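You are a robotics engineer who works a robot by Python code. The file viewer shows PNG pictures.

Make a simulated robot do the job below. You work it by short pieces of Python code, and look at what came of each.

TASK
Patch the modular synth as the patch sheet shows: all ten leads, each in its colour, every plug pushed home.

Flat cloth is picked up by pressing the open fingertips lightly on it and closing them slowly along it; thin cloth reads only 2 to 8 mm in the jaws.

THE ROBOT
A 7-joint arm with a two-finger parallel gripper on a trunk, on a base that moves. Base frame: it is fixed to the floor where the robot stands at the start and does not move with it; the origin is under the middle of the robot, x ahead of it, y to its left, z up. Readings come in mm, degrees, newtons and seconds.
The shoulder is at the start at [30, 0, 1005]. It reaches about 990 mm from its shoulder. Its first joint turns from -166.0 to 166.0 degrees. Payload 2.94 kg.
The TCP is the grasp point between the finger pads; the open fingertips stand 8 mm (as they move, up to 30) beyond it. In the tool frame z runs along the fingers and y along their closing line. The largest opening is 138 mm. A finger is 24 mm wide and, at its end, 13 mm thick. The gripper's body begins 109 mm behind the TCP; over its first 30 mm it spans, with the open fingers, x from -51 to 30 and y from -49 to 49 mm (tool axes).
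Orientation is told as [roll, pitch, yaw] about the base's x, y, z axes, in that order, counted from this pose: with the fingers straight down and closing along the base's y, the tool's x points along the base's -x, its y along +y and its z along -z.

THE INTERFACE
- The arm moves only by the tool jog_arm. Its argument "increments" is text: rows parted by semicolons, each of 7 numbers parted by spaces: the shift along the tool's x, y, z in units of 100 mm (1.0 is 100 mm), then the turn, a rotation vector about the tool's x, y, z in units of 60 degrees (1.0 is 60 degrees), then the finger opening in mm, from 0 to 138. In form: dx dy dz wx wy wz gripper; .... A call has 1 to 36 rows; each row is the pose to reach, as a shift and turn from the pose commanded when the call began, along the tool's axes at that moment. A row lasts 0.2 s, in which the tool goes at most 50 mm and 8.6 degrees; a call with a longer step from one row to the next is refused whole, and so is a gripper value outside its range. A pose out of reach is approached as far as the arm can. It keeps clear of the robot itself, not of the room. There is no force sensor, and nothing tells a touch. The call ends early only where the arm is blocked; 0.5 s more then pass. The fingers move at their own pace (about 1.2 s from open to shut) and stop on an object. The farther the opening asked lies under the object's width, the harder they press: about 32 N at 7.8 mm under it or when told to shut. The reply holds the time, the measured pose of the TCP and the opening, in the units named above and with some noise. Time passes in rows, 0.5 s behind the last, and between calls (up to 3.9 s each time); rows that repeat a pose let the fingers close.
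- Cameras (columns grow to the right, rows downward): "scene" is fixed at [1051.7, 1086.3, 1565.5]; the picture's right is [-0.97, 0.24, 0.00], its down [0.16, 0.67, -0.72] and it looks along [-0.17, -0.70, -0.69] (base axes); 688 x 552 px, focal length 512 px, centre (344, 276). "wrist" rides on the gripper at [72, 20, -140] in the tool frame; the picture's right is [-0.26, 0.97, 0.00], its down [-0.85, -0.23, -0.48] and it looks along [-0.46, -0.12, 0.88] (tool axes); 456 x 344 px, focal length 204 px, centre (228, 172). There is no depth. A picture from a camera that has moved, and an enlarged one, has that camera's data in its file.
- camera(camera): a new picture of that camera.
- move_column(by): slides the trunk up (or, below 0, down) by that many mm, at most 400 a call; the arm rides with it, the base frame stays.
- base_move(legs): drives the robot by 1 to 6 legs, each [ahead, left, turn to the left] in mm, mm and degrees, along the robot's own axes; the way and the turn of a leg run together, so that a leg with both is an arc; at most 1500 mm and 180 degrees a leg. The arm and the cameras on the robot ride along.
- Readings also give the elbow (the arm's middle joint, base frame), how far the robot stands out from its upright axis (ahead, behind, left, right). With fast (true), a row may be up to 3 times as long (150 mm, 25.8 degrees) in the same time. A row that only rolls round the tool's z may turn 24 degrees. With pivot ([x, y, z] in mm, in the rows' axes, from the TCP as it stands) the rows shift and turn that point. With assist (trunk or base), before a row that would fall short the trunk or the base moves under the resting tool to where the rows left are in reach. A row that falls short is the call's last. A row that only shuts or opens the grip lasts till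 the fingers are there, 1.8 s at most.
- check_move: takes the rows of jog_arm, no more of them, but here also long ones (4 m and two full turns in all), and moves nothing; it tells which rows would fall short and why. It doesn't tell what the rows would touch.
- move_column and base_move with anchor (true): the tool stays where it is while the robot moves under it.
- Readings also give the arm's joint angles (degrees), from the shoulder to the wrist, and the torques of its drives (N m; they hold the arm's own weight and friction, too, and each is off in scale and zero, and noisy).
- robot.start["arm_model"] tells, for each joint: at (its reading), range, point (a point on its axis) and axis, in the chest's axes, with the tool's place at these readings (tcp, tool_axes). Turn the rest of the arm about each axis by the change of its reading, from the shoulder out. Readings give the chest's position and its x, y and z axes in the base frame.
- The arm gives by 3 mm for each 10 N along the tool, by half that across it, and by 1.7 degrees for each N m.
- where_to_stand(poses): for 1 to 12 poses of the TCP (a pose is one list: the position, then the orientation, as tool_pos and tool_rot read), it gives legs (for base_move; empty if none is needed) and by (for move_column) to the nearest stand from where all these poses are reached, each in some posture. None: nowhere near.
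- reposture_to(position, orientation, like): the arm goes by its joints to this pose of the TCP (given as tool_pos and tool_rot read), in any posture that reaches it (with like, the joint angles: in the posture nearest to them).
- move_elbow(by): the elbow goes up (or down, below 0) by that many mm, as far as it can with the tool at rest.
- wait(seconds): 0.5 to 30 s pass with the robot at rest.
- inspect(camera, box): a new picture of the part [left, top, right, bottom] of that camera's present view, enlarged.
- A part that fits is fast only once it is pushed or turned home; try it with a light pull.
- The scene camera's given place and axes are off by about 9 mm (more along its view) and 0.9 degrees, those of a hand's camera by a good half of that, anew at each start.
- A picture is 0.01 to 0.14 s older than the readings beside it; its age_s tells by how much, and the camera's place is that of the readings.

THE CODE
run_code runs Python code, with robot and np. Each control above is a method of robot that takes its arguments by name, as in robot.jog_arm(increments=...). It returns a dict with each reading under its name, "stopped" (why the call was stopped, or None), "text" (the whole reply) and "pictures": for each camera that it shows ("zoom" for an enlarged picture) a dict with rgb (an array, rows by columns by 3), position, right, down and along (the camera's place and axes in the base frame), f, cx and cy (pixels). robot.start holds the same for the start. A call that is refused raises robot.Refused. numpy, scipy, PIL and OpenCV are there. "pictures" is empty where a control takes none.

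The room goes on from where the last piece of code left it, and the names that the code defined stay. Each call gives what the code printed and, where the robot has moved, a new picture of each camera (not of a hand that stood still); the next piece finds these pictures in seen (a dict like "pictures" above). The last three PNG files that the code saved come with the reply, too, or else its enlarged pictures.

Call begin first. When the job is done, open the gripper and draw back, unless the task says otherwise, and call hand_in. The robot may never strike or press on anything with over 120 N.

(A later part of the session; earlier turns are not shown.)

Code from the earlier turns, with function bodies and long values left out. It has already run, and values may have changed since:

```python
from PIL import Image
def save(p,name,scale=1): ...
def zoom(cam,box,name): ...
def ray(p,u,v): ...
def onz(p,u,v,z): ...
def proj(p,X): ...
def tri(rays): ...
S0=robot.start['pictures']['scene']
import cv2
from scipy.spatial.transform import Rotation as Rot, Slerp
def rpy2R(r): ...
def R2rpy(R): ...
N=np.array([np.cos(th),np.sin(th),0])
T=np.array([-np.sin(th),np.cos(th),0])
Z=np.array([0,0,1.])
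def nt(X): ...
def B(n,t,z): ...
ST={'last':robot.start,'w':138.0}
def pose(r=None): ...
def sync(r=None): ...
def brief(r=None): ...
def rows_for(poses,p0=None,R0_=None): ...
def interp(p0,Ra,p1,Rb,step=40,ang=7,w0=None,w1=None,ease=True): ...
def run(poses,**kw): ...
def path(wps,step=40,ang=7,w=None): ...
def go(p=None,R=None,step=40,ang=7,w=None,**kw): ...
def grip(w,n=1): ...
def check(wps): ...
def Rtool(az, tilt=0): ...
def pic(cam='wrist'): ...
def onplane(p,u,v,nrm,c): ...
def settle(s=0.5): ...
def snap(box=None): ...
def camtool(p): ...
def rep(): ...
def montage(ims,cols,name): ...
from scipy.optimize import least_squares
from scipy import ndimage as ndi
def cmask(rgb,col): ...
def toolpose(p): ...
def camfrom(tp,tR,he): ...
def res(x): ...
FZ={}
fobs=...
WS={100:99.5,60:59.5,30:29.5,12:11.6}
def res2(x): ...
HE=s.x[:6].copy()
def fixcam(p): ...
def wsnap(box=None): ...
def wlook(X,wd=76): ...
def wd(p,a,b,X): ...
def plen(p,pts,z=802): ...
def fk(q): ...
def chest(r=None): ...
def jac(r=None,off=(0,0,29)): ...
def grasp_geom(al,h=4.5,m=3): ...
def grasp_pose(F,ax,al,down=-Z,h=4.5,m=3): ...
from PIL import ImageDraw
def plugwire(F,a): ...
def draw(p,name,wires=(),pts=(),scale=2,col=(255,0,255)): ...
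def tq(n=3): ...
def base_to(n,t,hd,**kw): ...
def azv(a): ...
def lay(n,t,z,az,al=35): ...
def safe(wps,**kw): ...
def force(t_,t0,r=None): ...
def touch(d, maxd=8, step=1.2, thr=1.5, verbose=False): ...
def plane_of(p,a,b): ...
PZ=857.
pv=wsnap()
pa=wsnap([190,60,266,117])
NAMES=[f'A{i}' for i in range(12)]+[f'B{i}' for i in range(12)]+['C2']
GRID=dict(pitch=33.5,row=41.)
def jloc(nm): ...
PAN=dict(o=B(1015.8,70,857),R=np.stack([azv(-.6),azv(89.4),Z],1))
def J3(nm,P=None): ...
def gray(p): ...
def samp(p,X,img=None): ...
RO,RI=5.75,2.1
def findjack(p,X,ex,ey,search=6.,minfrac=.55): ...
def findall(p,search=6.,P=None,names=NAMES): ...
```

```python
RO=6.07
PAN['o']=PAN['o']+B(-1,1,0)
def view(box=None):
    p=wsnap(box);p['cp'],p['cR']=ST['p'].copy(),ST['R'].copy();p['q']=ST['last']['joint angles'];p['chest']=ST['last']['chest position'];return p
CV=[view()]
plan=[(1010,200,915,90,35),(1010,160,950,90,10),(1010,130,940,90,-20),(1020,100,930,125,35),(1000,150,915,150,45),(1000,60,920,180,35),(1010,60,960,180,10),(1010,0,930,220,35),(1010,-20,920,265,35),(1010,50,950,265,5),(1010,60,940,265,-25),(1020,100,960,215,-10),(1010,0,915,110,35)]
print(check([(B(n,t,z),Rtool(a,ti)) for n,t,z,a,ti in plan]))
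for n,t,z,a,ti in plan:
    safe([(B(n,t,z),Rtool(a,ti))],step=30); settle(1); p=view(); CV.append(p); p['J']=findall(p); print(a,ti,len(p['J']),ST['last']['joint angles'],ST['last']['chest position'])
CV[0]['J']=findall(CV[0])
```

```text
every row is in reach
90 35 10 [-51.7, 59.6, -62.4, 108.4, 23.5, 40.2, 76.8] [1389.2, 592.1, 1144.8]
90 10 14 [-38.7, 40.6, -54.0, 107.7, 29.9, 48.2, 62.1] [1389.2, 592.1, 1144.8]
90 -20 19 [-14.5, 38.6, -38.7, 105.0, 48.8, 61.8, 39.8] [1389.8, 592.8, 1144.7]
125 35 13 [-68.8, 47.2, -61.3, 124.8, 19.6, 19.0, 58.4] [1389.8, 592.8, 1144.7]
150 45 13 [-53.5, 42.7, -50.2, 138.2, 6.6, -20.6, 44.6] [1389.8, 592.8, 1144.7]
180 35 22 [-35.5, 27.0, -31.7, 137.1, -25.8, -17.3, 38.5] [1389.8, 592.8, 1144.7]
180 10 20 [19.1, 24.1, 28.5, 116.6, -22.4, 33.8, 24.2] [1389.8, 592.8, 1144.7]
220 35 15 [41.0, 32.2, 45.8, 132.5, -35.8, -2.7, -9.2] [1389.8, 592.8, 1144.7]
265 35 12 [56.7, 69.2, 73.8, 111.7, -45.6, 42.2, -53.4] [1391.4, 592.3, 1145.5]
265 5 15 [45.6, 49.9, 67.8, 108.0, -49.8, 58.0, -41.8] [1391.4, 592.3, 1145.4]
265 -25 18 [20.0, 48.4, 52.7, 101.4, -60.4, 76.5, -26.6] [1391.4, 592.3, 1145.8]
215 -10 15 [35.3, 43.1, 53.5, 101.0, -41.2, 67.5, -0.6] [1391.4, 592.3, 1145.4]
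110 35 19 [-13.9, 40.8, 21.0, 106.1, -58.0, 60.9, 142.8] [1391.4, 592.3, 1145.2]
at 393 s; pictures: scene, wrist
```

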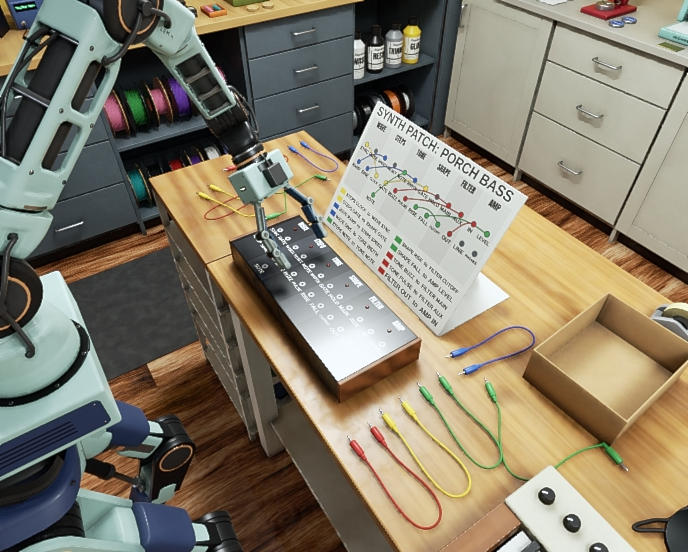

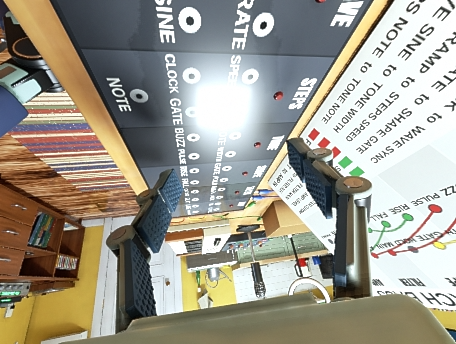

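```python
def rv(v): return Rot.from_rotvec(np.radians(v)).as_matrix()
def ba(views,free_f=True,free_grid=True):
    def un(x):
        return x[:6],PAN['o']+x[6:9],rv(x[9:12])@PAN['R'],x[12],x[13],x[14],x[15],x[16:].reshape(-1,6)
    def rs(x,parts=False):
        he,o,R,pitch,row,fs,k1,dv=un(x);out=[]
        for p,d in zip(views,dv):
            c=camfrom(p['ep']+d[:3],rv(d[3:])@p['eR'],he);c.update(f=1,cx=0,cy=0)
            L=np.array([[('ABC'.index(nm[0])-.5)*row,(int(nm[1:])-5.5)*pitch,0] for nm in p['J']]);U=np.array([j['u'] for j in p['J'].values()])
            xy=proj(c,o+L@R.T);xy=xy*(1+k1*(xy**2).sum(1,keepdims=True))
            out.append((xy*p['f']*fs+[p['cx'],p['cy']]-U).ravel())
        if parts: return out
        return np.r_[np.concatenate(out)/.1,(dv/[.6,.6,.6,.08,.08,.08]).ravel(),(fs-1)/(1 if free_f else 1e-6),k1/(1 if free_f else 1e-6)]
    s=least_squares(rs,np.r_[HE,np.zeros(6),GRID['pitch'],GRID['row'],1,0,np.zeros(6*len(views))],loss='soft_l1',x_scale='jac')
    sd=np.sqrt(np.diag(np.linalg.inv(s.jac.T@s.jac)));he,o,R,pitch,row,fs,k1,dv=un(s.x)
    print('he',he,sd[:6]);print('o',nt(o),sd[6:9],'ex',nt(R[:,0])*1000,'ez',nt(R[:,2])*1000);print(pitch,row,sd[12:14],fs,k1)
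    print('rms',[round(float(np.sqrt((r**2).mean())),2) for r in rs(s.x,True)]);print('dv rms',np.sqrt((dv**2).mean(0)))
    return un(s.x)
o1=ba(CV);o2=ba(CV,False)
```

```text
he [ 8.54 -0.39 -1.95 -0.12 -0.2   0.18] [0.32 0.29 0.61 0.04 0.07 0.07]
o [1014.94   69.64  858.63] [0.22 0.21 0.58] ex [999.97  -7.85  -0.07] ez [   0.07   -0.19 1000.  ]
33.9643133230905 41.93957388019594 [0.1  0.13] 0.9992623925659652 -0.0006391524927068168
rms [0.07, 0.05, 0.05, 0.05, 0.08, 0.05, 0.06, 0.06, 0.05, 0.04, 0.06, 0.07, 0.08, 0.08]
dv rms [0.42 0.28 0.39 0.04 0.02 0.03]
he [ 8.6  -0.38 -2.04 -0.11 -0.2   0.18] [0.31 0.29 0.6  0.04 0.07 0.07]
o [1014.94   69.63  858.6 ] [0.22 0.21 0.58] ex [999.97  -7.8   -0.14] ez [   0.14   -0.21 1000.  ]
33.95362011388048 41.929681887302294 [0.11 0.13] 0.9999999993336915 -2.327173075648612e-09
rms [0.07, 0.05, 0.06, 0.05, 0.08, 0.05, 0.06, 0.06, 0.05, 0.04, 0.06, 0.07, 0.07, 0.08]
dv rms [0.42 0.29 0.39 0.04 0.02 0.03]
at 393 s; pictures: none, as the robot has not moved
```

```python
GRID=dict(pitch=34.,row=42.)
def rsb(x):
    he=x[:6];o=PAN['o']+x[6:9];R=rv([0,0,x[9]])@PAN['R'];dv=x[10:].reshape(-1,6);out=[]
    for p,d in zip(CV,dv):
        c=camfrom(p['ep']+d[:3],rv(d[3:])@p['eR'],he);c.update(f=p['f'],cx=p['cx'],cy=p['cy'])
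        out.append((proj(c,o+np.array([jloc(n) for n in p['J']])@R.T)-np.array([j['u'] for j in p['J'].values()])).ravel())
    return np.r_[np.concatenate(out)/.07,(dv/[.45,.45,.45,.05,.05,.05]).ravel()]
s=least_squares(rsb,np.r_[HE,np.zeros(4+6*len(CV))],loss='soft_l1',x_scale='jac')
HE=s.x[:6].copy();PAN=dict(o=PAN['o']+s.x[6:9],R=rv([0,0,s.x[9]])@PAN['R']);print(HE,nt(PAN['o']))
def tcam(p):
    c=camfrom(np.zeros(3),np.eye(3),HE);c.update(f=p['f'],cx=p['cx'],cy=p['cy'],rgb=p['rgb']);return c
for w in (100,60,30,12):
    ob=[o for o in fobs if o[0]==w and o[4]==0]
    def rf(x): return np.concatenate([proj(tcam(FZ[w][k]),[x[0]+sx*x[4],x[1]+sy*(WS[w]+x[3])/2,x[2]])-u for _,k,sy,sx,b,u in ob]+[[x[3]/.2,(x[4]-11.8)/.1]])
    s=least_squares(rf,[0,0,26,0,12]);print(w,s.x,np.abs(s.fun).max())
safe([(B(1100,-150,1100),Rtool(160,0))]);settle()
SC=dict(dp=np.zeros(3),dr=np.zeros(3))
def fixscene(p):
    if 'nom' not in p: p['nom']={k:np.array(p[k]) for k in('position','right','down','along')}
    Rn=np.stack([p['nom'][k] for k in('right','down','along')],1);u_,s_,vt_=np.linalg.svd(Rn);Rc=rv(SC['dr'])@u_@vt_
    p.update(position=p['nom']['position']+SC['dp'],right=Rc[:,0],down=Rc[:,1],along=Rc[:,2]);return p
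def ssnap(box=None):
    r=robot.camera(camera='scene') if box is None else robot.inspect(camera='scene',box=[int(round(b)) for b in box])
    return fixscene(r['pictures']['scene' if box is None else 'zoom'])
sa=ssnap([235,210,350,302]);sb=ssnap([295,265,410,357])
montage([draw(q_,None,pts=[J3(n) for n in NAMES],scale=1) for q_ in (sa,sb)],2,'a.png')
```

```text
[ 8.67 -0.38 -2.2  -0.11 -0.19  0.18] [1014.94   69.61  858.45]
100 [ 0.49  0.34 18.99 -0.03 11.87] 1.8962142364237877
60 [ 0.62  0.58 24.45  0.   11.8 ] 1.0085225686389094
30 [ 0.56  0.45 25.11  0.04 11.77] 0.8314139817108384
12 [ 0.54  0.44 23.78  0.06 11.79] 1.2423395860505622
at 396 s; pictures: scene, wrist, a.png
```

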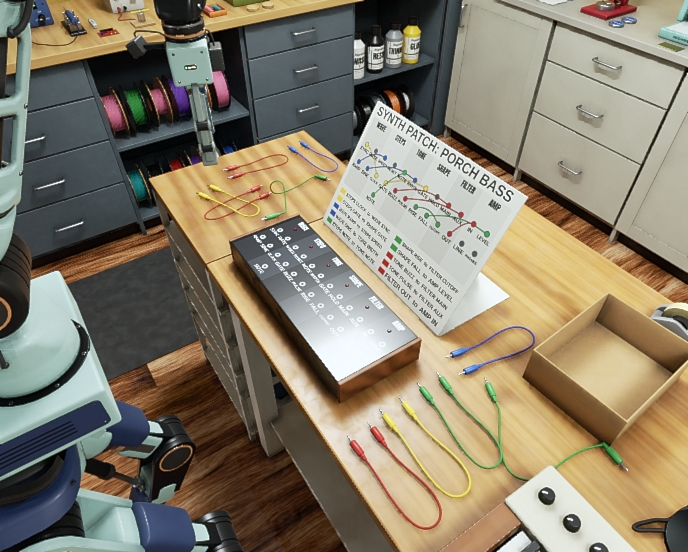

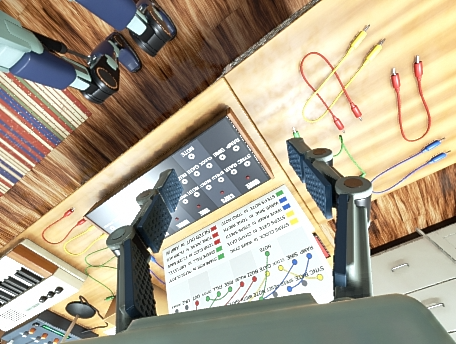

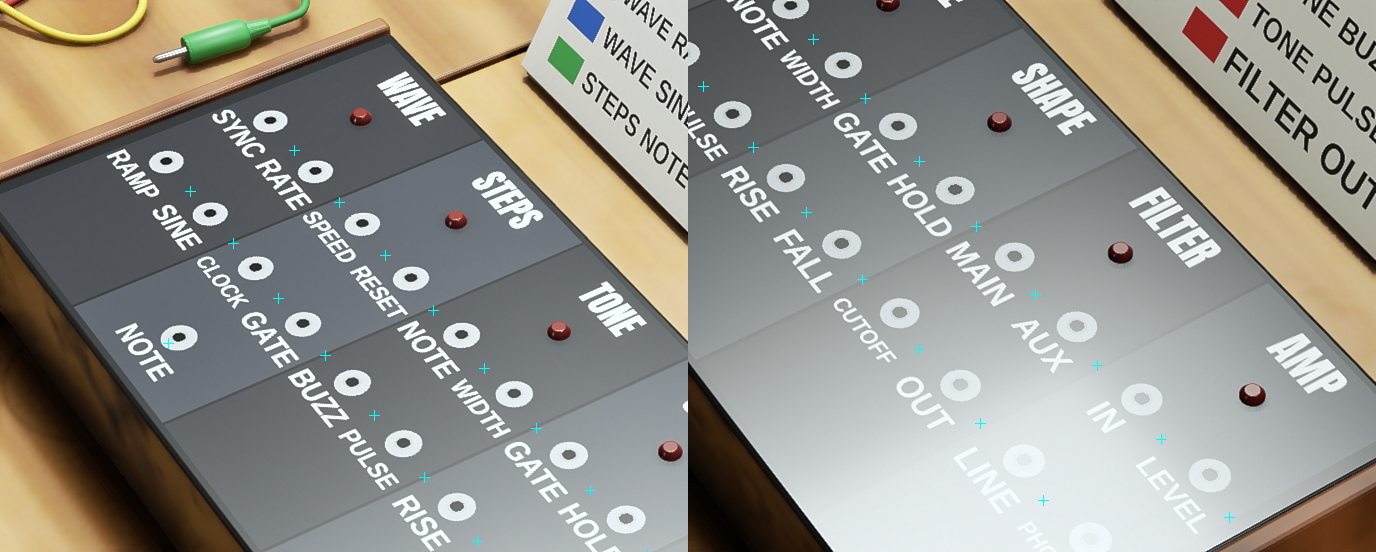

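```python
def jloc(nm): return np.array([('ABC'.index(nm[0])-.5)*42.,((2.5 if nm[0]=='C' else int(nm[1:]))-5.5)*34.,0.])
Pg=dict(o=PAN['o']+onz(sa,269,121,PAN['o'][2])-J3('A0'),R=PAN['R'])
SJ=[]
for q_ in (sa,sb):
    q_['J']=findall(q_,7,Pg);print(list(q_['J']))
    SJ+=[(n,(d['u']-[q_['cx'],q_['cy']])/q_['f']) for n,d in q_['J'].items()]
def calscene():
    def rf(x):
        SC['dp'],SC['dr']=x[:3],x[3:];c=dict(fixscene(sa));c.update(f=1,cx=0,cy=0)
        return np.r_[((proj(c,np.array([J3(n) for n,_ in SJ]))-np.array([u for _,u in SJ]))*3063/.3).ravel(),x[:3]/20,x[3:]/1.5]
    s=least_squares(rf,np.r_[SC['dp'],SC['dr']],loss='soft_l1');rf(s.x);return s
s=calscene();print(s.x,np.sqrt(np.diag(np.linalg.inv(s.jac.T@s.jac))));print((s.fun[:-6]*.3).reshape(-1,2).T)
fixscene(sb);fixscene(S0);print(nt(sa['position']))
for q_ in CV[5:9]: print(findall(q_,names=['C2']))
```

```text
['A0', 'A1', 'A2', 'A3', 'A4', 'A5', 'A6', 'A7', 'B0', 'B1', 'B2', 'B3', 'B4', 'B5', 'B6', 'C2']
['A4', 'A5', 'A6', 'A7', 'A8', 'A9', 'A10', 'A11', 'B5', 'B6', 'B7', 'B8', 'B9', 'B10']
[ 2.14  6.5  -3.46  0.23 -0.08 -0.64] [1.03 0.37 1.01 0.05 0.07 0.02]
[[  0.02   0.06   0.     0.04  -0.07   0.02   0.13  -0.02  -0.03   0.06   0.03   0.04  -0.03   0.05   0.15 -10.54  -0.1   -0.02   0.08  -0.05   0.02
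   -0.08  -0.06  -0.03   0.01   0.1   -0.02   0.05  -0.04   0.03]
 [  0.01   0.05  -0.05   0.04  -0.07   0.05   0.18   0.05  -0.06  -0.02  -0.09  -0.01  -0.07  -0.01   0.08   4.37  -0.25  -0.01   0.12  -0.02   0.07
   -0.02  -0.     0.07  -0.08   0.02  -0.11  -0.    -0.14  -0.08]]
[1356.99  680.71 1562.04]
{}
{}
{'C2': {'u': array([303.71,  37.11]), 'off': array([-5.72,  1.87]), 'r': np.float64(6.193209014326192), 'sc': np.float32(0.553283), 'rms': np.float64(0.04513131868481324)}}
{'C2': {'u': array([290.56,  68.02]), 'off': array([-5.25,  0.47]), 'r': np.float64(6.119623417831006), 'sc': np.float32(0.9550908), 'rms': np.float64(0.094025572753623)}}
at 396 s; pictures: none, as the robot has not moved
```

```python
d=findall(sa,7,names=['C2'])['C2'];print(d['off'])
for q_ in CV: q_.update(camfrom(q_['ep'],q_['eR'],HE))
for q_ in CV[5:13]:
    d_=findall(q_,8,names=['C2','B2','B3']);print({k:v['off'] for k,v in d_.items()})
C2OFF=np.array([d['off'][0],0,0])
def jloc(nm): return np.array([('ABC'.index(nm[0])-.5)*42.,((2.5 if nm[0]=='C' else int(nm[1:]))-5.5)*34.,0.])+(C2OFF if nm[0]=='C' else 0)
SJ=[x for x in SJ if x[0]!='C2'];s=calscene();print(s.x)
TIPZ=25.5;TZ=802.
def pn(X): return (np.array(X)-PAN['o'])@PAN['R']   # panel coordinates
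def PB(a,b,c): return PAN['o']+PAN['R']@np.array([a,b,c],float)
for n,(u,v,z) in dict(farcornerR=(608,261,TZ),farcornerL=(298,356,TZ),jointL=(412,527,TZ),nearL=(800,1100,TZ),synFL=(680,803,TZ),synBR=(838,718,TZ),sheetR=(880,671,TZ),sheetL=(646,443,TZ),synTFR=(680,766,860),synTFL=(461,482,860)).items():
    X=onz(S0,u/2,v/2,z);print(n,nt(X),pn(X))
print({n:nt(J3(n)) for n in ('A0','A11','B0','B11','C2')})
```

```text
[-3.94  0.  ]
{}
{'B2': array([-0.2 , -0.89]), 'B3': array([-0.28, -0.71])}
{'C2': array([-4.77,  0.19])}
{'C2': array([-3.79, -0.02]), 'B2': array([0.39, 0.04]), 'B3': array([ 0.35, -0.05])}
{'C2': array([-4.61,  0.42]), 'B2': array([-0.53,  0.4 ]), 'B3': array([-0.54,  0.39])}
{'B2': array([-0.15,  1.04]), 'B3': array([-0.21,  0.51])}
{'C2': array([-3.64, -0.01]), 'B2': array([ 0.4, -0.1]), 'B3': array([0.47, 0.04])}
{'C2': array([-3.58,  0.91])}
[ 1.54  6.41 -3.64  0.22 -0.12 -0.63]
farcornerR [ 676.34 -559.32  802.  ] [-333.72 -631.54  -56.45]
farcornerL [1148.1  -566.94  802.  ] [ 138.09 -635.5   -56.45]
jointL [1153.48 -169.57  802.  ] [ 140.39 -238.11  -56.45]
nearL [1159.37  522.26  802.  ] [140.93 453.76 -56.45]
synFL [1099.57  281.34  802.  ] [ 82.99 212.38 -56.45]
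synBR [930.7  287.04 802.  ] [-85.91 216.77 -56.45]
sheetR [862.2  266.65 802.  ] [-154.26  195.85  -56.45]
sheetL [ 862.41 -153.23  802.  ] [-150.79 -224.02  -56.45]
synTFR [1100.36  283.15  860.  ] [ 83.77 214.19   1.55]
synTFL [1098.29 -141.75  860.  ] [  84.99 -210.71    1.55]
{'A0': array([ 992.49, -117.22,  858.45]), 'A11': array([995.38, 256.77, 858.45]), 'B0': array([1034.49, -117.54,  858.45]), 'B11': array([1037.38,  256.44,  858.45]), 'C2': array([1073.2 ,  -32.84,  858.45])}
at 396 s; pictures: none, as the robot has not moved
```

```python
fixscene(S0)
SCP=dict(pos=pn(S0['position']),R=PAN['R'].T@np.stack([S0[k] for k in('right','down','along')],1))
def fixscene(p):
    Rc=PAN['R']@SCP['R'];p.update(position=PB(*SCP['pos']),right=Rc[:,0],down=Rc[:,1],along=Rc[:,2]);return p
TC=-56.5
def pnp(ps,search=8,verbose=True):
    # ps: wrist pictures from one resting pose; moves their cameras so that the jacks fit; returns the shift and turn
    ob=[]
    for p in ps:
        p['J']=findall(p,search);ob+=[(p,n,d['u']) for n,d in p['J'].items()]
    if len(ob)<1: print('pnp: no jacks');return None
    p0=ps[0];c0=p0['position'].copy();Rc0=np.stack([p0[k] for k in('right','down','along')],1);piv=p0['ep']+p0['eR']@[0,0,40]
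    def mk(x):
        Rr=rv(x[3:]);Rc=Rr@Rc0;return dict(position=piv+Rr@(c0-piv)+x[:3],right=Rc[:,0],down=Rc[:,1],along=Rc[:,2])
    X=np.array([J3(n) for _,n,_ in ob]);U=np.array([(u-[p['cx'],p['cy']])/p['f'] for p,_,u in ob]);sg=np.array([.08/204 if p['f']<300 else max(.3/p['f'],.03/204) for p,_,_ in ob])
    def rf(x):
        c=mk(x);c.update(f=1,cx=0,cy=0);return np.r_[((proj(c,X)-U)/sg[:,None]).ravel(),x[:3]/[5,5,1.5],x[3:]/[.1,.1,.3]]
    s=least_squares(rf,np.zeros(6),loss='cauchy',f_scale=2.) if False else least_squares(rf,least_squares(rf,np.zeros(6),loss='soft_l1').x,loss='cauchy',f_scale=2.)
    for p in ps:
        p.update(mk(s.x));p['vR']=rv(s.x[3:])@p0['eR'];p['vp']=piv+rv(s.x[3:])@(p0['ep']-piv)+s.x[:3]
    if verbose: print('pnp n',len(ob),'shift',s.x[:3]@PAN['R'],'turn',s.x[3:],'med res',round(float(np.median(np.abs(s.fun[:-6]))),2))
    return s.x,piv
def reloc(search=11):
    settle();p=wsnap();o=pnp([p],search)
    if o is None: return p
    x,piv=o;Ri=rv([0,0,-x[5]]);PAN['o']=piv+Ri@(PAN['o']-piv-x[:3]);PAN['R']=Ri@PAN['R'];print('panel',nt(PAN['o']),np.degrees(np.arctan2(PAN['R'][:,0]@T,PAN['R'][:,0]@N)));return p
def clike(rgb,col):
    f=rgb.astype(np.float32)+4;R_,G_,B_=f[...,0],f[...,1],f[...,2];M=f.max(2)
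    if col=='g': v=(G_-np.maximum(R_,B_))/(M+15);return np.clip((v+.04)/.2,0,1)
    if col=='r': v=(R_-G_)/(M+15)-np.clip(G_-B_,0,None)/(M+15);return np.clip((v-.1)/.25,0,1)
    if col=='b': v=(B_-R_)/(M+15);return np.clip((v-.2)/.25,0,1)
    if col=='y': v=(G_-B_)/(M+15)-1.5*np.clip(R_-G_,0,None)/(M+15);return np.clip((v-.12)/.2,0,1)
DIM=dict(r=5.6,L=26.,Lr=10.,r1=4.,r2=2.7,pin=14.,rp=1.75)
def plugprof(D=None):
    D=D or DIM
    return [[(0,D['r']-.7),(-.8,D['r']),(-D['L']+1.2,D['r']),(-D['L'],D['r']-1.)],[(-D['L'],D['r1']),(-D['L']-D['Lr'],D['r2'])],[(0,D['rp']),(D['pin']-2.2,D['rp']),(D['pin']-.8,D['rp']*.72),(D['pin'],D['rp']*.3)]]
_an=np.linspace(0,2*np.pi,32,endpoint=False)
def hulls(p,F,a,D=None):
    a=a/np.linalg.norm(a);u=np.cross(a,F-p['position']);u/=np.linalg.norm(u);v=np.cross(a,u);C=np.outer(np.cos(_an),u)+np.outer(np.sin(_an),v);out=[]
    for pr in plugprof(D):
        P=proj(p,np.concatenate([F+a*s_+r_*C for s_,r_ in pr])).astype(np.float32);out.append(cv2.convexHull(P)[:,0,:].astype(float))
    return out
def inside(H,P):
    E=np.roll(H,-1,0)-H;cr=E[None,:,0]*(P[:,None,1]-H[None,:,1])-E[None,:,1]*(P[:,None,0]-H[None,:,0]);return (cr>0).all(1)|(cr<0).all(1)
def contour(H,n):
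    Q=np.r_[H,H[:1]];d=np.r_[0,np.cumsum(np.linalg.norm(np.diff(Q,axis=0),axis=1))];s_=(np.arange(n)+.5)/n*d[-1]
    f=lambda s_:np.stack([np.interp(s_%d[-1],d,Q[:,0]),np.interp(s_%d[-1],d,Q[:,1])],1)
    P=f(s_);t_=f(s_+.5)-f(s_-.5);t_/=np.linalg.norm(t_,axis=1)[:,None];n_=np.stack([t_[:,1],-t_[:,0]],1);n_*=np.sign(((P-H.mean(0))*n_).sum(1))[:,None];return P,n_
def support(p,F,a,P,n_,k,D=None):
    H=hulls(p,F,a,D)[k];return (H@n_.T).max(0)-(P*n_).sum(1)
def drawplug(p,name,plugs,pts=(),scale=2,crop=None):
    im=Image.fromarray(draw(p,None,pts=pts,scale=scale));d=ImageDraw.Draw(im)
    for F,a in plugs:
        for H in hulls(p,F,a): d.line([tuple(x) for x in np.r_[H,H[:1]]*scale],fill=(255,0,255),width=1)
    if crop is not None:
        X,w,h=crop;u,v=proj(p,X)*scale;im=im.crop((int(u-w/2),int(v-h/2),int(u+w/2),int(v+h/2)))
    if name: im.save(name)
    return np.array(im)
def edges(p,F,a,col,rng,D=None):
    if 'L'+col not in p: p['L'+col]=cv2.GaussianBlur(clike(p['rgb'],col),(0,0),.8)
    L=p['L'+col];Hs=hulls(p,F,a,D);out=[];pxmm=p['f']/((F-p['position'])@p['along']);r_=max(2.5,rng*pxmm);ss=np.arange(-r_-2,r_+2.01,.5)
    for k,n in((0,70),(1,24)):
        P,n_=contour(Hs[k],n);keep=~inside(Hs[1-k],P+n_*.3*pxmm)
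        if k==1: 
            ax2=proj(p,F-a)-proj(p,F);ax2/=np.linalg.norm(ax2);keep&=np.abs(n_@ax2)<.6
        else: keep&=~inside(Hs[2],P+n_*.3*pxmm)|(((p['position']-F)@a)<0)
        P,n_=P[keep],n_[keep]
        if len(P)==0: continue
        Q=P[:,None,:]+ss[None,:,None]*n_[:,None,:]-.5;pr=ndi.map_coordinates(L,[Q[...,1],Q[...,0]],order=1,cval=np.nan)
        g=np.nan_to_num(pr[:,:-6]-pr[:,6:]);sm=ss[3:-3];i=(g*np.exp(-.5*(sm/r_)**2)).argmax(1);ok=g[np.arange(len(i)),i]>.4
        w=np.clip(g-.2,0,None)*(np.abs(sm[None]-sm[i][:,None])<=2.5);e=(w*sm).sum(1)/(w.sum(1)+1e-9)
        out.append((k,(P+e[:,None]*n_)[ok],n_[ok],pxmm))
    return out
def fitplug(ps,F,a,col,prior=None,rngs=(4,2.5,1.5,.8,.5),marks=(),verbose=True):
    # marks: (picture, s along the axis from the front face, pixel) picked by hand
    F=np.array(F,float);a=a/np.linalg.norm(a)
    for rng in rngs:
        E=[(p,edges(p,F,a,col,rng)) for p in ps];u=np.cross(a,[.3,.5,.8]);u/=np.linalg.norm(u);v=np.cross(a,u)
        def un(x): b=a+(x[3]*u+x[4]*v)/20;b/=np.linalg.norm(b);return F+x[:3]+13*(b-a),b
        def rf(x):
            F1,a1=un(x);o=[x/20]
            for p,es in E:
                Hs=hulls(p,F1,a1)
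                for k,P,n_,pxmm in es:
                    if len(P): o.append(((Hs[k]@n_.T).max(0)-(P*n_).sum(1))/max(pxmm*max(.15,rng/4),.5)/(1 if k==0 else 2)*.5)
            for p,s_,px in marks: o.append((proj(p,F1+a1*s_)-px)*np.array([1,1])/1.)
            if prior: o.append(prior(F1,a1))
            return np.concatenate(o)
        s=least_squares(rf,np.zeros(5),loss='soft_l1',f_scale=.5,diff_step=None);F,a=un(s.x)
    if verbose: print('fit F',pn(F),'a',a@PAN['R'],'edges',[sum(len(e[1]) for e in es) for _,es in E],'med',round(float(np.median(np.abs(s.fun[5:]))),2))
    return F,a
def ontable(F,a,c=None):
    z=PAN['o'][2]+TC+DIM['r'] if c is None else c
    return np.array([(F[2]-z)/.1,a[2]/.005]*3)
def pazv(az): return PAN['R']@np.array([np.cos(np.radians(az)),np.sin(np.radians(az)),0])
safe([(B(1120,100,1080),Rtool(180,0))]);base_to(1560,330,180)
safe([(B(1040,250,1000),Rtool(190,10))]);reloc();
safe([(B(980,380,960),Rtool(190,0))]);settle(1);pv=wsnap();save(pv,'a.png',2);brief()
```

```text
base [1560.79  327.46    0.  ] -180.20000000000002 None [438.0, 283.0, 283.0, 283.0] chest [1364.9, 829.0, 1143.9]
pnp n 18 shift [-0.04  0.07  0.54] turn [ 0.02 -0.03 -0.08] med res 0.38
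panel [1015.22   69.52  857.91] -0.36537606644280884
t 405.7 ntz [981.2 379.  958.5] rot [0.0, -0.2, -150.6] w 100.4 q [29.8, 43.3, 37.0, 88.0, -28.9, 58.3, 4.8] stop None
at 406 s; pictures: scene, wrist, a.png
```

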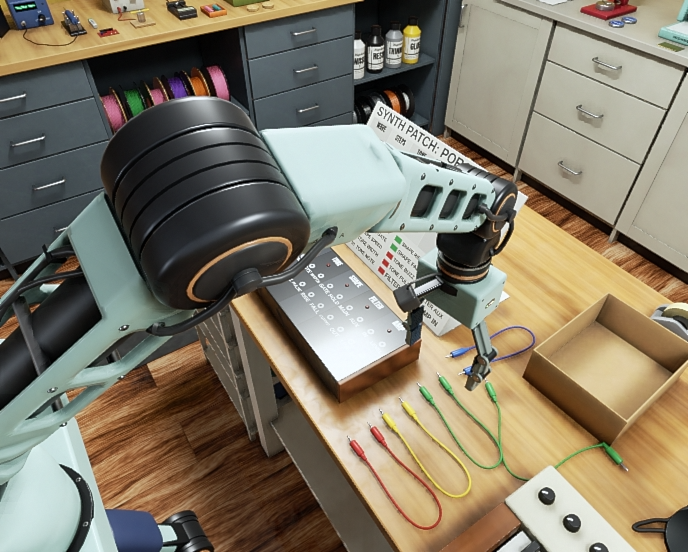

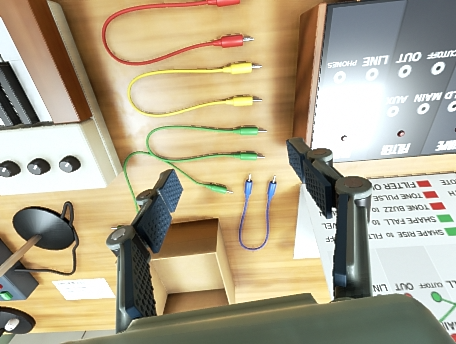

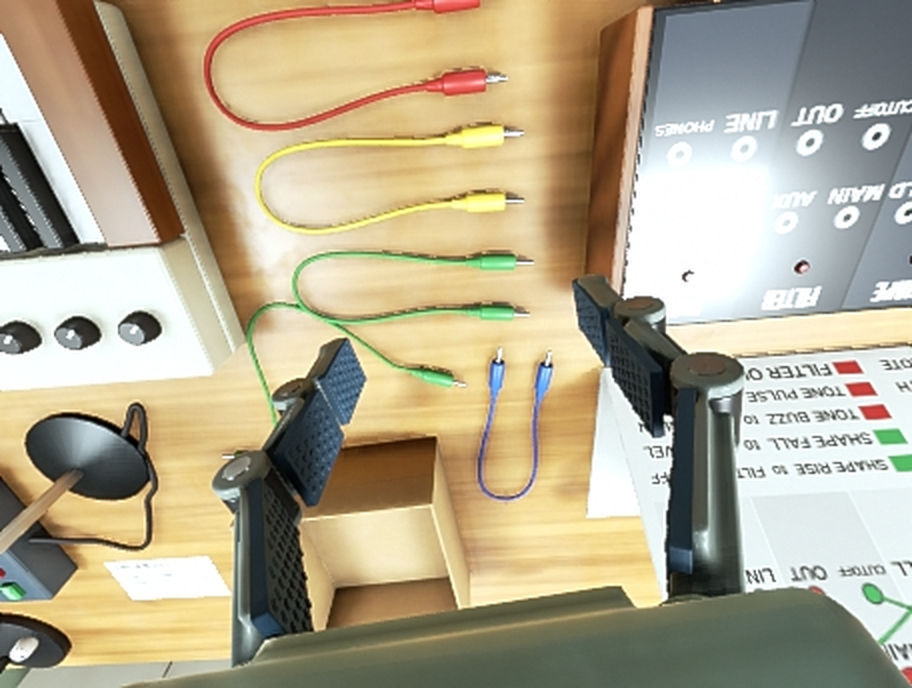

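```python
pnp([pv]);fixscene(S0)
print('kb',[(nt(x[0]),x[1]) for x in [tri([ray(pv,212/2,375/2),ray(S0,551,466)]),tri([ray(pv,140/2,327/2),ray(S0,547,494)])]])
def slook(X,wd=115):
    c=fixscene(dict(f=512.,cx=344,cy=276));c['f']=S0['f'];u=proj(c,X);h=wd*552/688
    x0=np.clip(u[0]-wd/2,0,688-wd);y0=np.clip(u[1]-h/2,0,552-h);return ssnap([x0,y0,x0+wd,y0+h])
zp=PAN['o'][2]+TC+5.6
def pick(p,tip,rear,sc=2,z=None):
    z=PAN['o'][2]+TC+5.6 if z is None else z
    t_=onz(p,tip[0]/sc,tip[1]/sc,z);r_=onz(p,rear[0]/sc,rear[1]/sc,z);a=(t_-r_)/np.linalg.norm(t_-r_);return t_-14*a,a
F,a=pick(pv,(533,263),(468,262));print(pn(F),a@PAN['R'])
pa=wlook(F-a*8,76);ps_=slook(F);pf=wsnap();pnp([pf,pa])
F1,a1=fitplug([pa,ps_],F,a,'g');F2,a2=fitplug([pa],F,a,'g',prior=ontable)
montage([drawplug(pa,None,[(F1,a1)]),drawplug(ps_,None,[(F1,a1)],scale=3,crop=(F1-10*a1,456,688))],2,'a.png')
```

```text
pnp n 7 shift [ 0.15  1.08 -0.58] turn [-0.02  0.04  0.03] med res 0.52
kb [(array([922.11, 564.83, 852.97]), [0.5, 0.5]), (array([966.4 , 590.07, 863.34]), [1.3, 1.3])]
[-47.59 271.06 -50.9 ] [-0.1  -0.99  0.  ]
pnp n 7 shift [ 0.14  1.12 -0.5 ] turn [-0.01  0.04  0.04] med res 0.45
fit F [-47.59 271.06 -50.9 ] a [-0.1  -0.99  0.  ] edges [75, 74] med 0.87
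fit F [-47.59 271.06 -50.9 ] a [-0.1  -0.99  0.  ] edges [75] med 0.87
at 406 s; pictures: a.png
```

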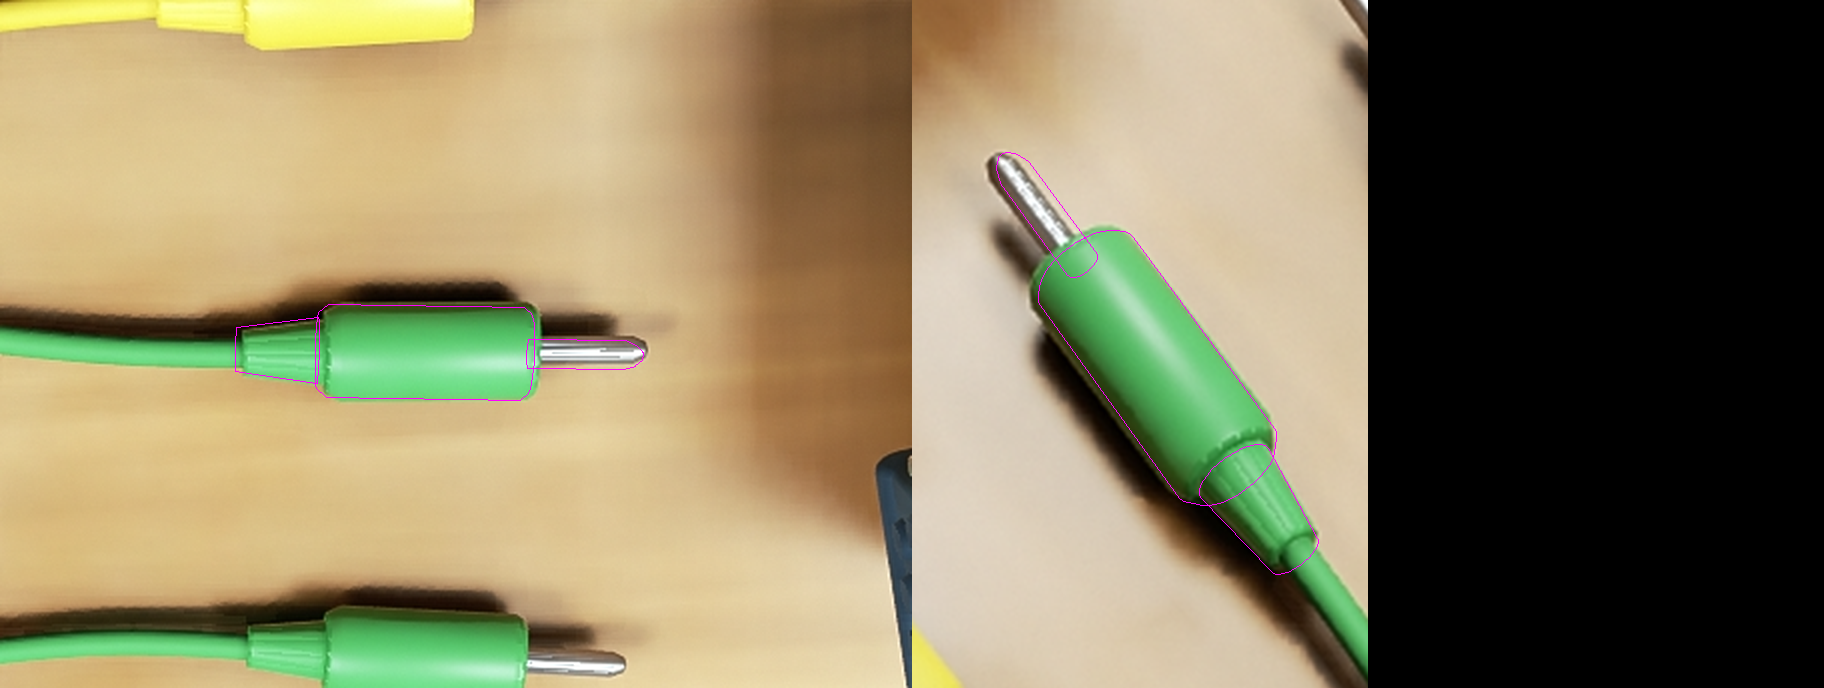

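```python
def hulls(p,F,a,D=None):
    a=a/np.linalg.norm(a);u=np.cross(a,F-p['position']);u/=np.linalg.norm(u);v=np.cross(a,u);C=np.outer(np.cos(_an),u)+np.outer(np.sin(_an),v);out=[]
    for pr in plugprof(D):
        P=proj(p,np.concatenate([F+a*s_+r_*C for s_,r_ in pr]));out.append(P[cv2.convexHull(P.astype(np.float32),returnPoints=False)[:,0]])
    return out
F1,a1=fitplug([pa,ps_],F,a,'g');F2,a2=fitplug([pa],F,a,'g',prior=ontable)
E=[(p,edges(p,F1,a1,'g',.6)) for p in (pa,ps_)]
def rf(x):
    D=dict(DIM,r=x[6],L=x[7],r1=x[8],r2=x[9]);o=[[x[3:6]@a1*100]]
    for p,es in E:
        Hs=hulls(p,F1+x[:3],a1+x[3:6]/20,D)
        for k,P,n_,pxmm in es:o.append(((Hs[k]@n_.T).max(0)-(P*n_).sum(1))/pxmm)
    return np.concatenate(o)
s=least_squares(rf,np.r_[np.zeros(6),5.6,26,4,2.7],loss='soft_l1',f_scale=.1);print(s.x)
for k,v in zip(('r','L','r1','r2'),s.x[6:]):DIM[k]=float(v)
F1,a1=fitplug([pa,ps_],F,a,'g')
montage([drawplug(pa,None,[(F1,a1)],scale=3,crop=(F1-10*a1,700,400)),drawplug(ps_,None,[(F1,a1)],scale=2.5,crop=(F1-10*a1,400,400))],2,'a.png')
```

```text
fit F [-48.53 270.23 -51.16] a [-0.16 -0.99 -0.01] edges [70, 74] med 1.25
fit F [-48.58 270.25 -50.9 ] a [-0.16 -0.99 -0.  ] edges [70] med 1.24
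[ 0.93 -0.08  0.26  1.5   0.25  0.9   5.24 26.64  3.81  2.08]
fit F [-48.96 270.24 -51.08] a [-0.2  -0.98 -0.01] edges [44, 50] med 1.23
at 406 s; pictures: a.png
```

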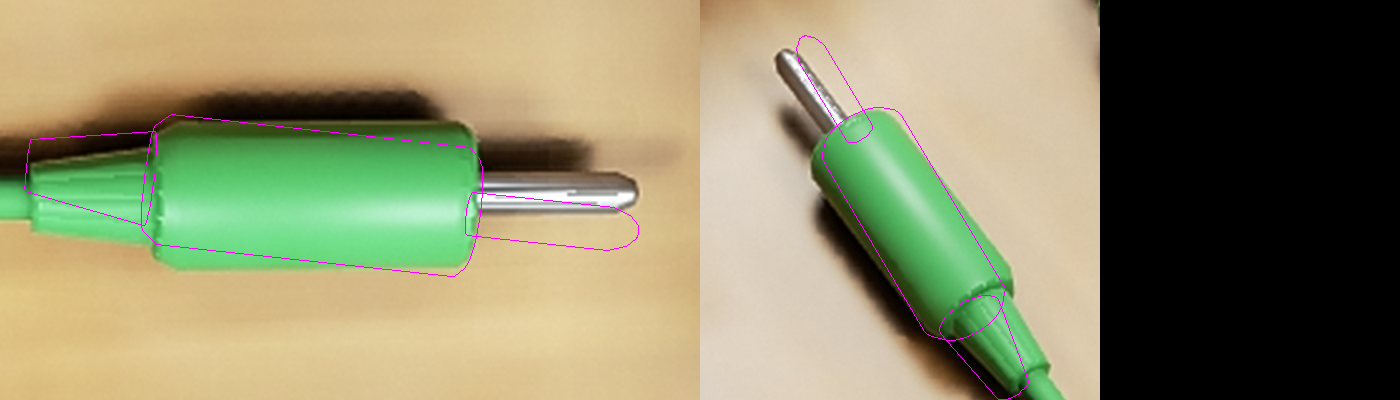

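```python
DIM=dict(r=5.6,L=26.,Lr=10.,r1=4.,r2=2.7,pin=14.,rp=1.75)
def sdist(H,P):
    E=np.roll(H,-1,0)-H;n_=np.stack([E[:,1],-E[:,0]],1);n_/=np.linalg.norm(n_,axis=1)[:,None]+1e-12;n_*=np.sign(((H-H.mean(0))*n_).sum(1))[:,None]
    return (P@n_.T-(H*n_).sum(1)).max(1)
def fitplug(ps,F,a,col,prior=None,rngs=(4,2.5,1.5,.8,.5),marks=(),verbose=True):
    F=np.array(F,float);a=a/np.linalg.norm(a)
    for rng in rngs:
        E=[(p,edges(p,F,a,col,rng)) for p in ps];u=np.cross(a,[.3,.5,.8]);u/=np.linalg.norm(u);v=np.cross(a,u)
        def un(x): b=a+(x[3]*u+x[4]*v)/20;b/=np.linalg.norm(b);return F+x[:3]+13*(b-a),b
        def rf(x):
            F1,a1=un(x);o=[x/20]
            for p,es in E:
                Hs=hulls(p,F1,a1)
                for k,P,n_,pxmm in es:
                    if len(P): o.append(sdist(Hs[k],P)/max(pxmm*max(.1,rng/4),.5)/(1 if k==0 else 1.5)*.5)
            for p,s_,px in marks: o.append((proj(p,F1+a1*s_)-px)/.7)
            if prior: o.append(prior(F1,a1))
            return np.concatenate(o)
        s=least_squares(rf,np.zeros(5),loss='soft_l1' if rng>1 else 'cauchy',f_scale=.5);F,a=un(s.x)
    if verbose: print('fit F',pn(F),'a',np.round(a@PAN['R']*100,1),'edges',[sum(len(e[1]) for e in es) for _,es in E],'med',round(float(np.median(np.abs(s.fun[5:]))),2))
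    return F,a
F1,a1=fitplug([pa,ps_],F,a,'g');F2,a2=fitplug([pa],F,a,'g',prior=ontable)
E=[(p,edges(p,F1,a1,'g',.6)) for p in (pa,ps_)]
def rf(x):
    D=dict(DIM,r=x[6],L=x[7],r1=x[8],r2=x[9]);o=[[x[3:6]@a1*100]]
    for p,es in E:
        Hs=hulls(p,F1+x[:3],a1+x[3:6]/20,D)
        for k,P,n_,pxmm in es:o.append(sdist(Hs[k],P)/pxmm)
    return np.concatenate(o)
s=least_squares(rf,np.r_[np.zeros(6),5.6,26,4,2.7],loss='soft_l1',f_scale=.1);print(s.x)
for k,v in zip(('r','L','r1','r2'),s.x[6:]):DIM[k]=float(v)
F1,a1=fitplug([pa,ps_],F,a,'g')
montage([drawplug(pa,None,[(F1,a1)],scale=3,crop=(F1-10*a1,700,400)),drawplug(ps_,None,[(F1,a1)],scale=2.5,crop=(F1-10*a1,400,400))],2,'a.png')
```

```text
fit F [-47.3  270.13 -50.71] a [ -7.8 -99.7   0.6] edges [76, 74] med 0.67
fit F [-47.3  270.08 -50.9 ] a [ -7.7 -99.7  -0. ] edges [76] med 0.6
[-0.33 -0.25 -0.79 -0.02 -0.    0.08  5.85 26.11  3.91  2.78]
fit F [-47.72 270.   -51.58] a [ -8.  -99.7   0.7] edges [77, 75] med 0.18
at 406 s; pictures: a.png
```

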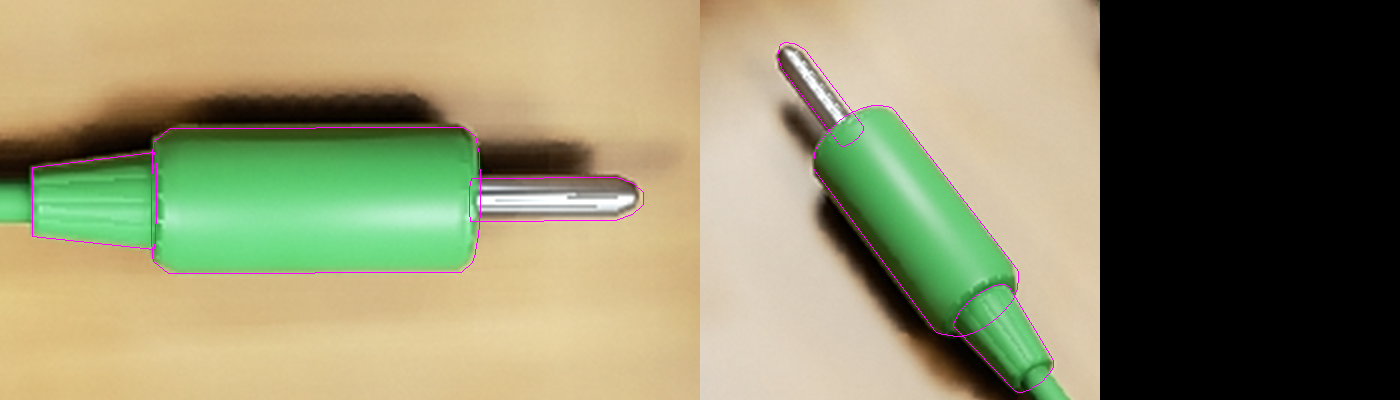

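```python
DIM['pin']=13.8;TC=-57.3
AL=35
gp,gR=grasp_pose(F1,a1*[1,1,0],AL,h=4.7,m=3.5)
print(nt(gp),R2rpy(gR))
w=[(B(980,380,1000),Rtool(130,0)),(gp+Z*120,Rtool(86,-20)),(gp+Z*80,gR),(gp+Z*35,gR)]
print(check(w+[(gp,gR)]))
safe(w,step=25,w=24);settle(1);brief();print(nt(ST['last']['elbow']))
pa=wlook(F1-a1*10,90);F2,a2=fitplug([pa],F1,a1,'g',prior=ontable);drawplug(pa,'a.png',[(F2,a2)],scale=1.5);
```

```text
[971.93 370.97 826.09] [  0.    55.   104.43]
every row is in reach
t 412.7 ntz [971.79 372.14 861.3 ] rot [0.0, 54.9, 104.5] w 23.6 q [45.5, 72.3, 34.4, 71.8, 19.0, 65.2, 56.4] stop None
[1274.64  566.8  1226.4 ]
fit F [-47.82 270.71 -51.45] a [ -8.3 -99.7  -0. ] edges [75] med 0.17
at 413 s; pictures: scene, wrist, a.png
```

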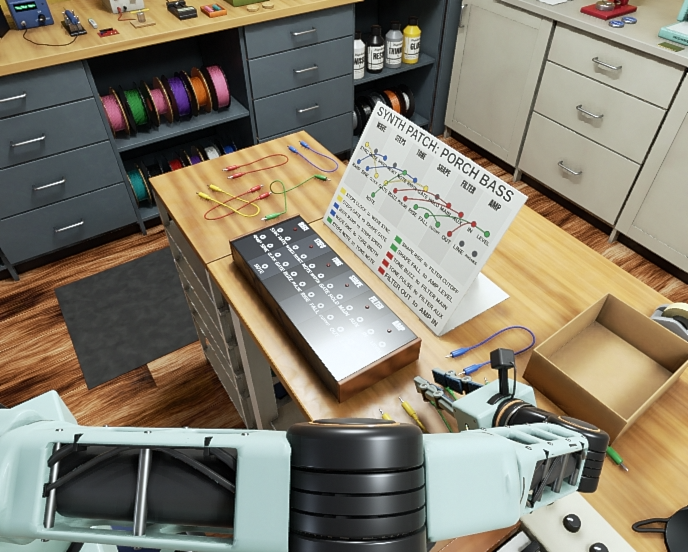

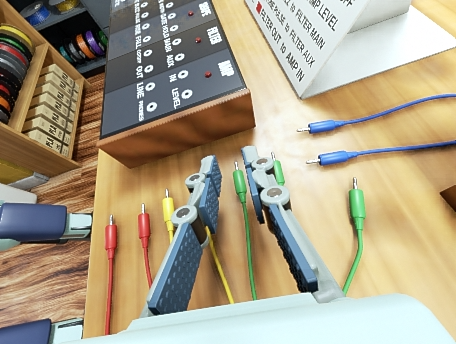

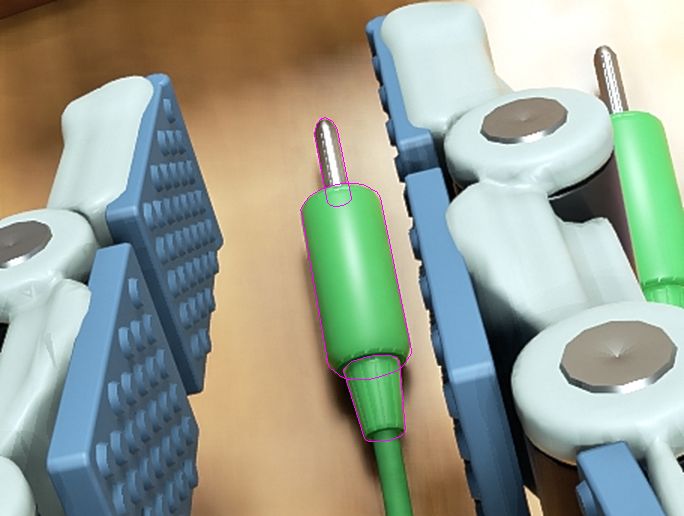

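```python
def grasp_geom(al,h=4.7,m=3.5):
    a=np.array([np.sin(np.radians(al)),0,np.cos(np.radians(al))]);d=np.array([-a[2],0,a[0]])
    return np.array([-11.4,.45,TIPZ])-d*h+a*(24*a[0]+m),a,d
def grasp_pose(F,ax,al,down=-Z,h=4.7,m=3.5):
    Ft,a,d=grasp_geom(al,h,m); ax=ax/np.linalg.norm(ax); dn=down-ax*(down@ax); dn/=np.linalg.norm(dn)
    R=np.stack([ax,dn,np.cross(ax,dn)],1)@np.stack([a,d,np.cross(a,d)],1).T
    return F-R@Ft,R
def tocmd(p,tp,tR,vis=False):
    # command that brings the tool, as estimated in picture p (taken at the present command), to tp,tR
    ep,eR=(p['vp'],p['vR']) if vis else (p['ep'],p['eR'])
    return ST['p']+(tp-ep), tR@eR.T@ST['R']
HAND={}
def inhand(col,Ft,at,name='c.png',sig=(1.,3.)):
    # wrist camera alone: the plug lies in the fingers' middle plane, near the pose it was gripped in
    p=snap([195,135,271,192]);c=tcam(p);d=np.array([-at[2],0,at[0]]);G=Ft-18*at
    def pr(F,a): return np.array([((F-18*a)[1]-.45)/.15,a[1]/.01,((F-18*a)-G)@d/sig[0],(a@d)/np.radians(sig[1])])
    F,a=fitplug([c],Ft,at,col,prior=pr,verbose=False)
    print('in hand F',F,'alpha',round(np.degrees(np.arctan2(a[0],a[2])),1),'ay',round(np.degrees(a[1]),1),'nominal',Ft)
    if name: drawplug(c,name,[(F,a)],scale=1.5)
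    HAND.update(F=F,a=a,col=col);return F,a
def table_grab(p,F,a,col,al):
    gp,gR=grasp_pose(F,a*[1,1,0],al);cp,cR=tocmd(p,gp,gR)
    go(cp+Z*12,cR,step=12);go(cp+Z*3.5,step=5);d,f=touch(-Z,9);print('touch after',d,f)
    if f==0: raise RuntimeError('no touch')
    go(ST['p']+Z*(1.0+f*.3));grip(15);grip(0);print('width',ST['last']['width'])
    go(ST['p']+Z*30,step=10);settle()
    Ft,at,_=grasp_geom(al,h=5.2);return inhand(col,Ft,at)
table_grab(pa,F2,a2,'g',35)
```

```text
touch after 3.5999999999999996 2.356338945072974
width 11.6
in hand F [ 0.33  0.23 36.66] alpha 33.5 ay -0.7 nominal [ 2.76  0.45 36.66]
at 421 s; pictures: scene, wrist, c.png
```

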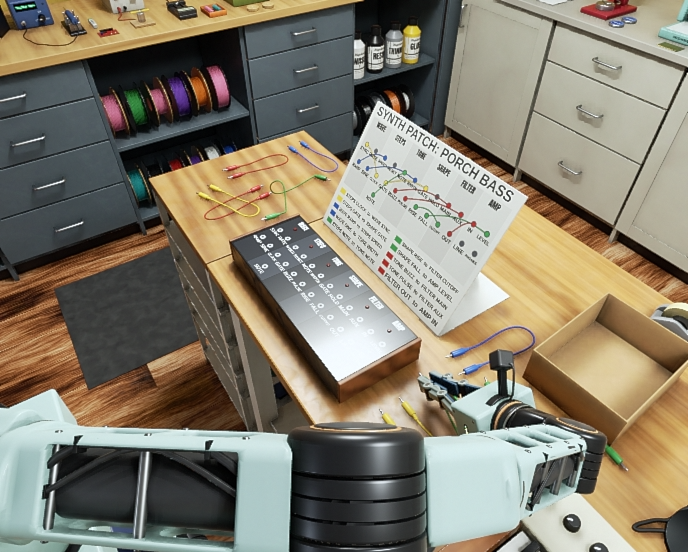

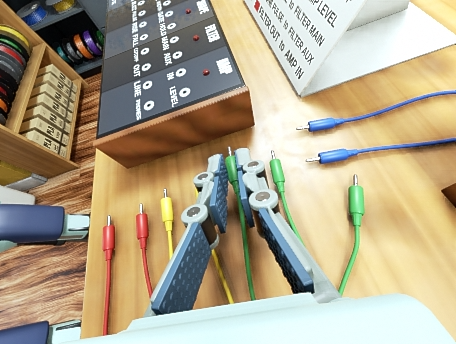

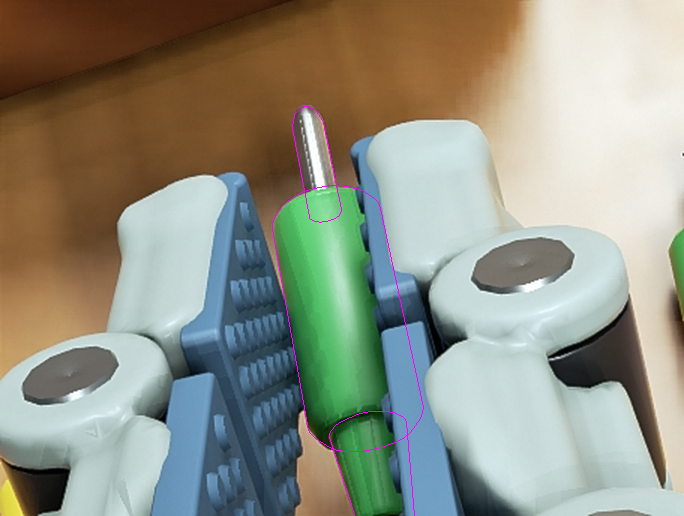

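```python
def plug_pose(tip,azb,lean=None):
    # tool pose that holds the plug upright with its pin's tip at `tip`; azb: where the hand's body is, seen from the jack (panel azimuth)
    a=HAND['a'];d=np.array([-a[2],0,a[0]]);d-=a*(d@a);d/=np.linalg.norm(d);dn=-pazv(azb)
    R=np.stack([-Z,dn,np.cross(-Z,dn)],1)@np.stack([a,d,np.cross(a,d)],1).T
    return tip-R@(HAND['F']+DIM['pin']*a),R
p0=ST['p'].copy()
w=[(p0+Z*120+T*30,None),(p0+Z*350+T*40,Rtool(88,-25)),(PB(150,230,320),Rtool(90,0)),plug_pose(PB(185,187,250),275)]
w2=[plug_pose(PB(185,187,60),275),plug_pose(PB(-21,187,40),275),plug_pose(PB(-21,187,-14),275)]
print(check([(p,ST['R'] if R is None else R) for p,R in w+w2]))
safe(w,step=20,ang=5);settle(2);brief()
```

```text
every row is in reach
t 434.2 ntz [1202.63  234.97 1152.5 ] rot [0.6, -33.3, 113.6] w 11.6 q [-19.9, 5.3, 18.9, 110.3, -29.0, 85.5, 132.2] stop None
at 435 s; pictures: scene, wrist
```

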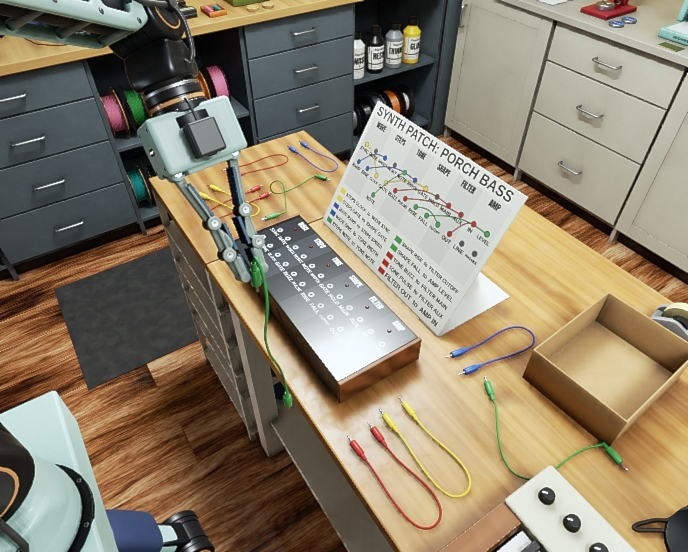

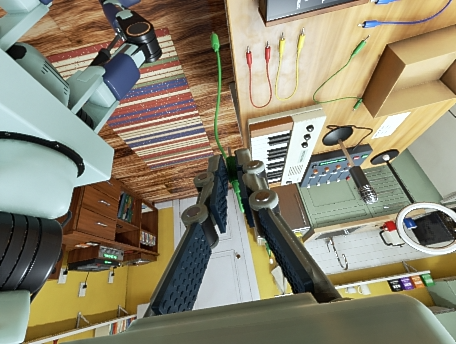

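```python
safe([plug_pose(PB(185,160,70),275),plug_pose(PB(60,180,45),275),plug_pose(J3('A11')+Z*25,275),plug_pose(J3('A11')+Z*8,275)],step=15);settle(1);brief()
def aim(nm,name='a.png',scene=True,marks=()):
    X=J3(nm);pf=wsnap();pz=wsnap([195,125,271,182]);pnp([pf,pz],3)
    F=pz['vp']+pz['vR']@HAND['F'];a=pz['vR']@HAND['a'];ps=slook(X+Z*12)
    print('by hand model: tip',(F+a*DIM['pin']-X)@PAN['R'],'axis',a@PAN['R']*57.3)
    return pf,pz,ps,F,a
pf,pz,ps_,F,a=aim('A11')
F1,a1=fitplug([pz,ps_],F,a,'g');print('tip',(F1+a1*DIM['pin']-J3('A11'))@PAN['R'])
montage([drawplug(pz,None,[(F1,a1)],pts=[J3('A11')],scale=1.5),drawplug(ps_,None,[(F1,a1)],pts=[J3('A11')],scale=2.5,crop=(F1,516,516))],2,'a.png')
```

```text
t 447.4 ntz [998.21 236.14 911.1 ] rot [0.6, -33.3, 113.6] w 11.6 q [-20.2, 49.5, 7.3, 84.2, -40.7, 66.1, 134.5] stop None
pnp n 9 shift [ 0.29  0.58 -0.93] turn [0.06 0.01 0.11] med res 0.38
by hand model: tip [ 0.75 -0.06  7.49] axis [  0.17  -0.19 -57.3 ]
fit F [-20.42 188.25  20.58] a [   0.1   -0.8 -100. ] edges [30, 42] med 0.42
tip [0.59 1.13 6.78]
at 447 s; pictures: scene, wrist, a.png
```

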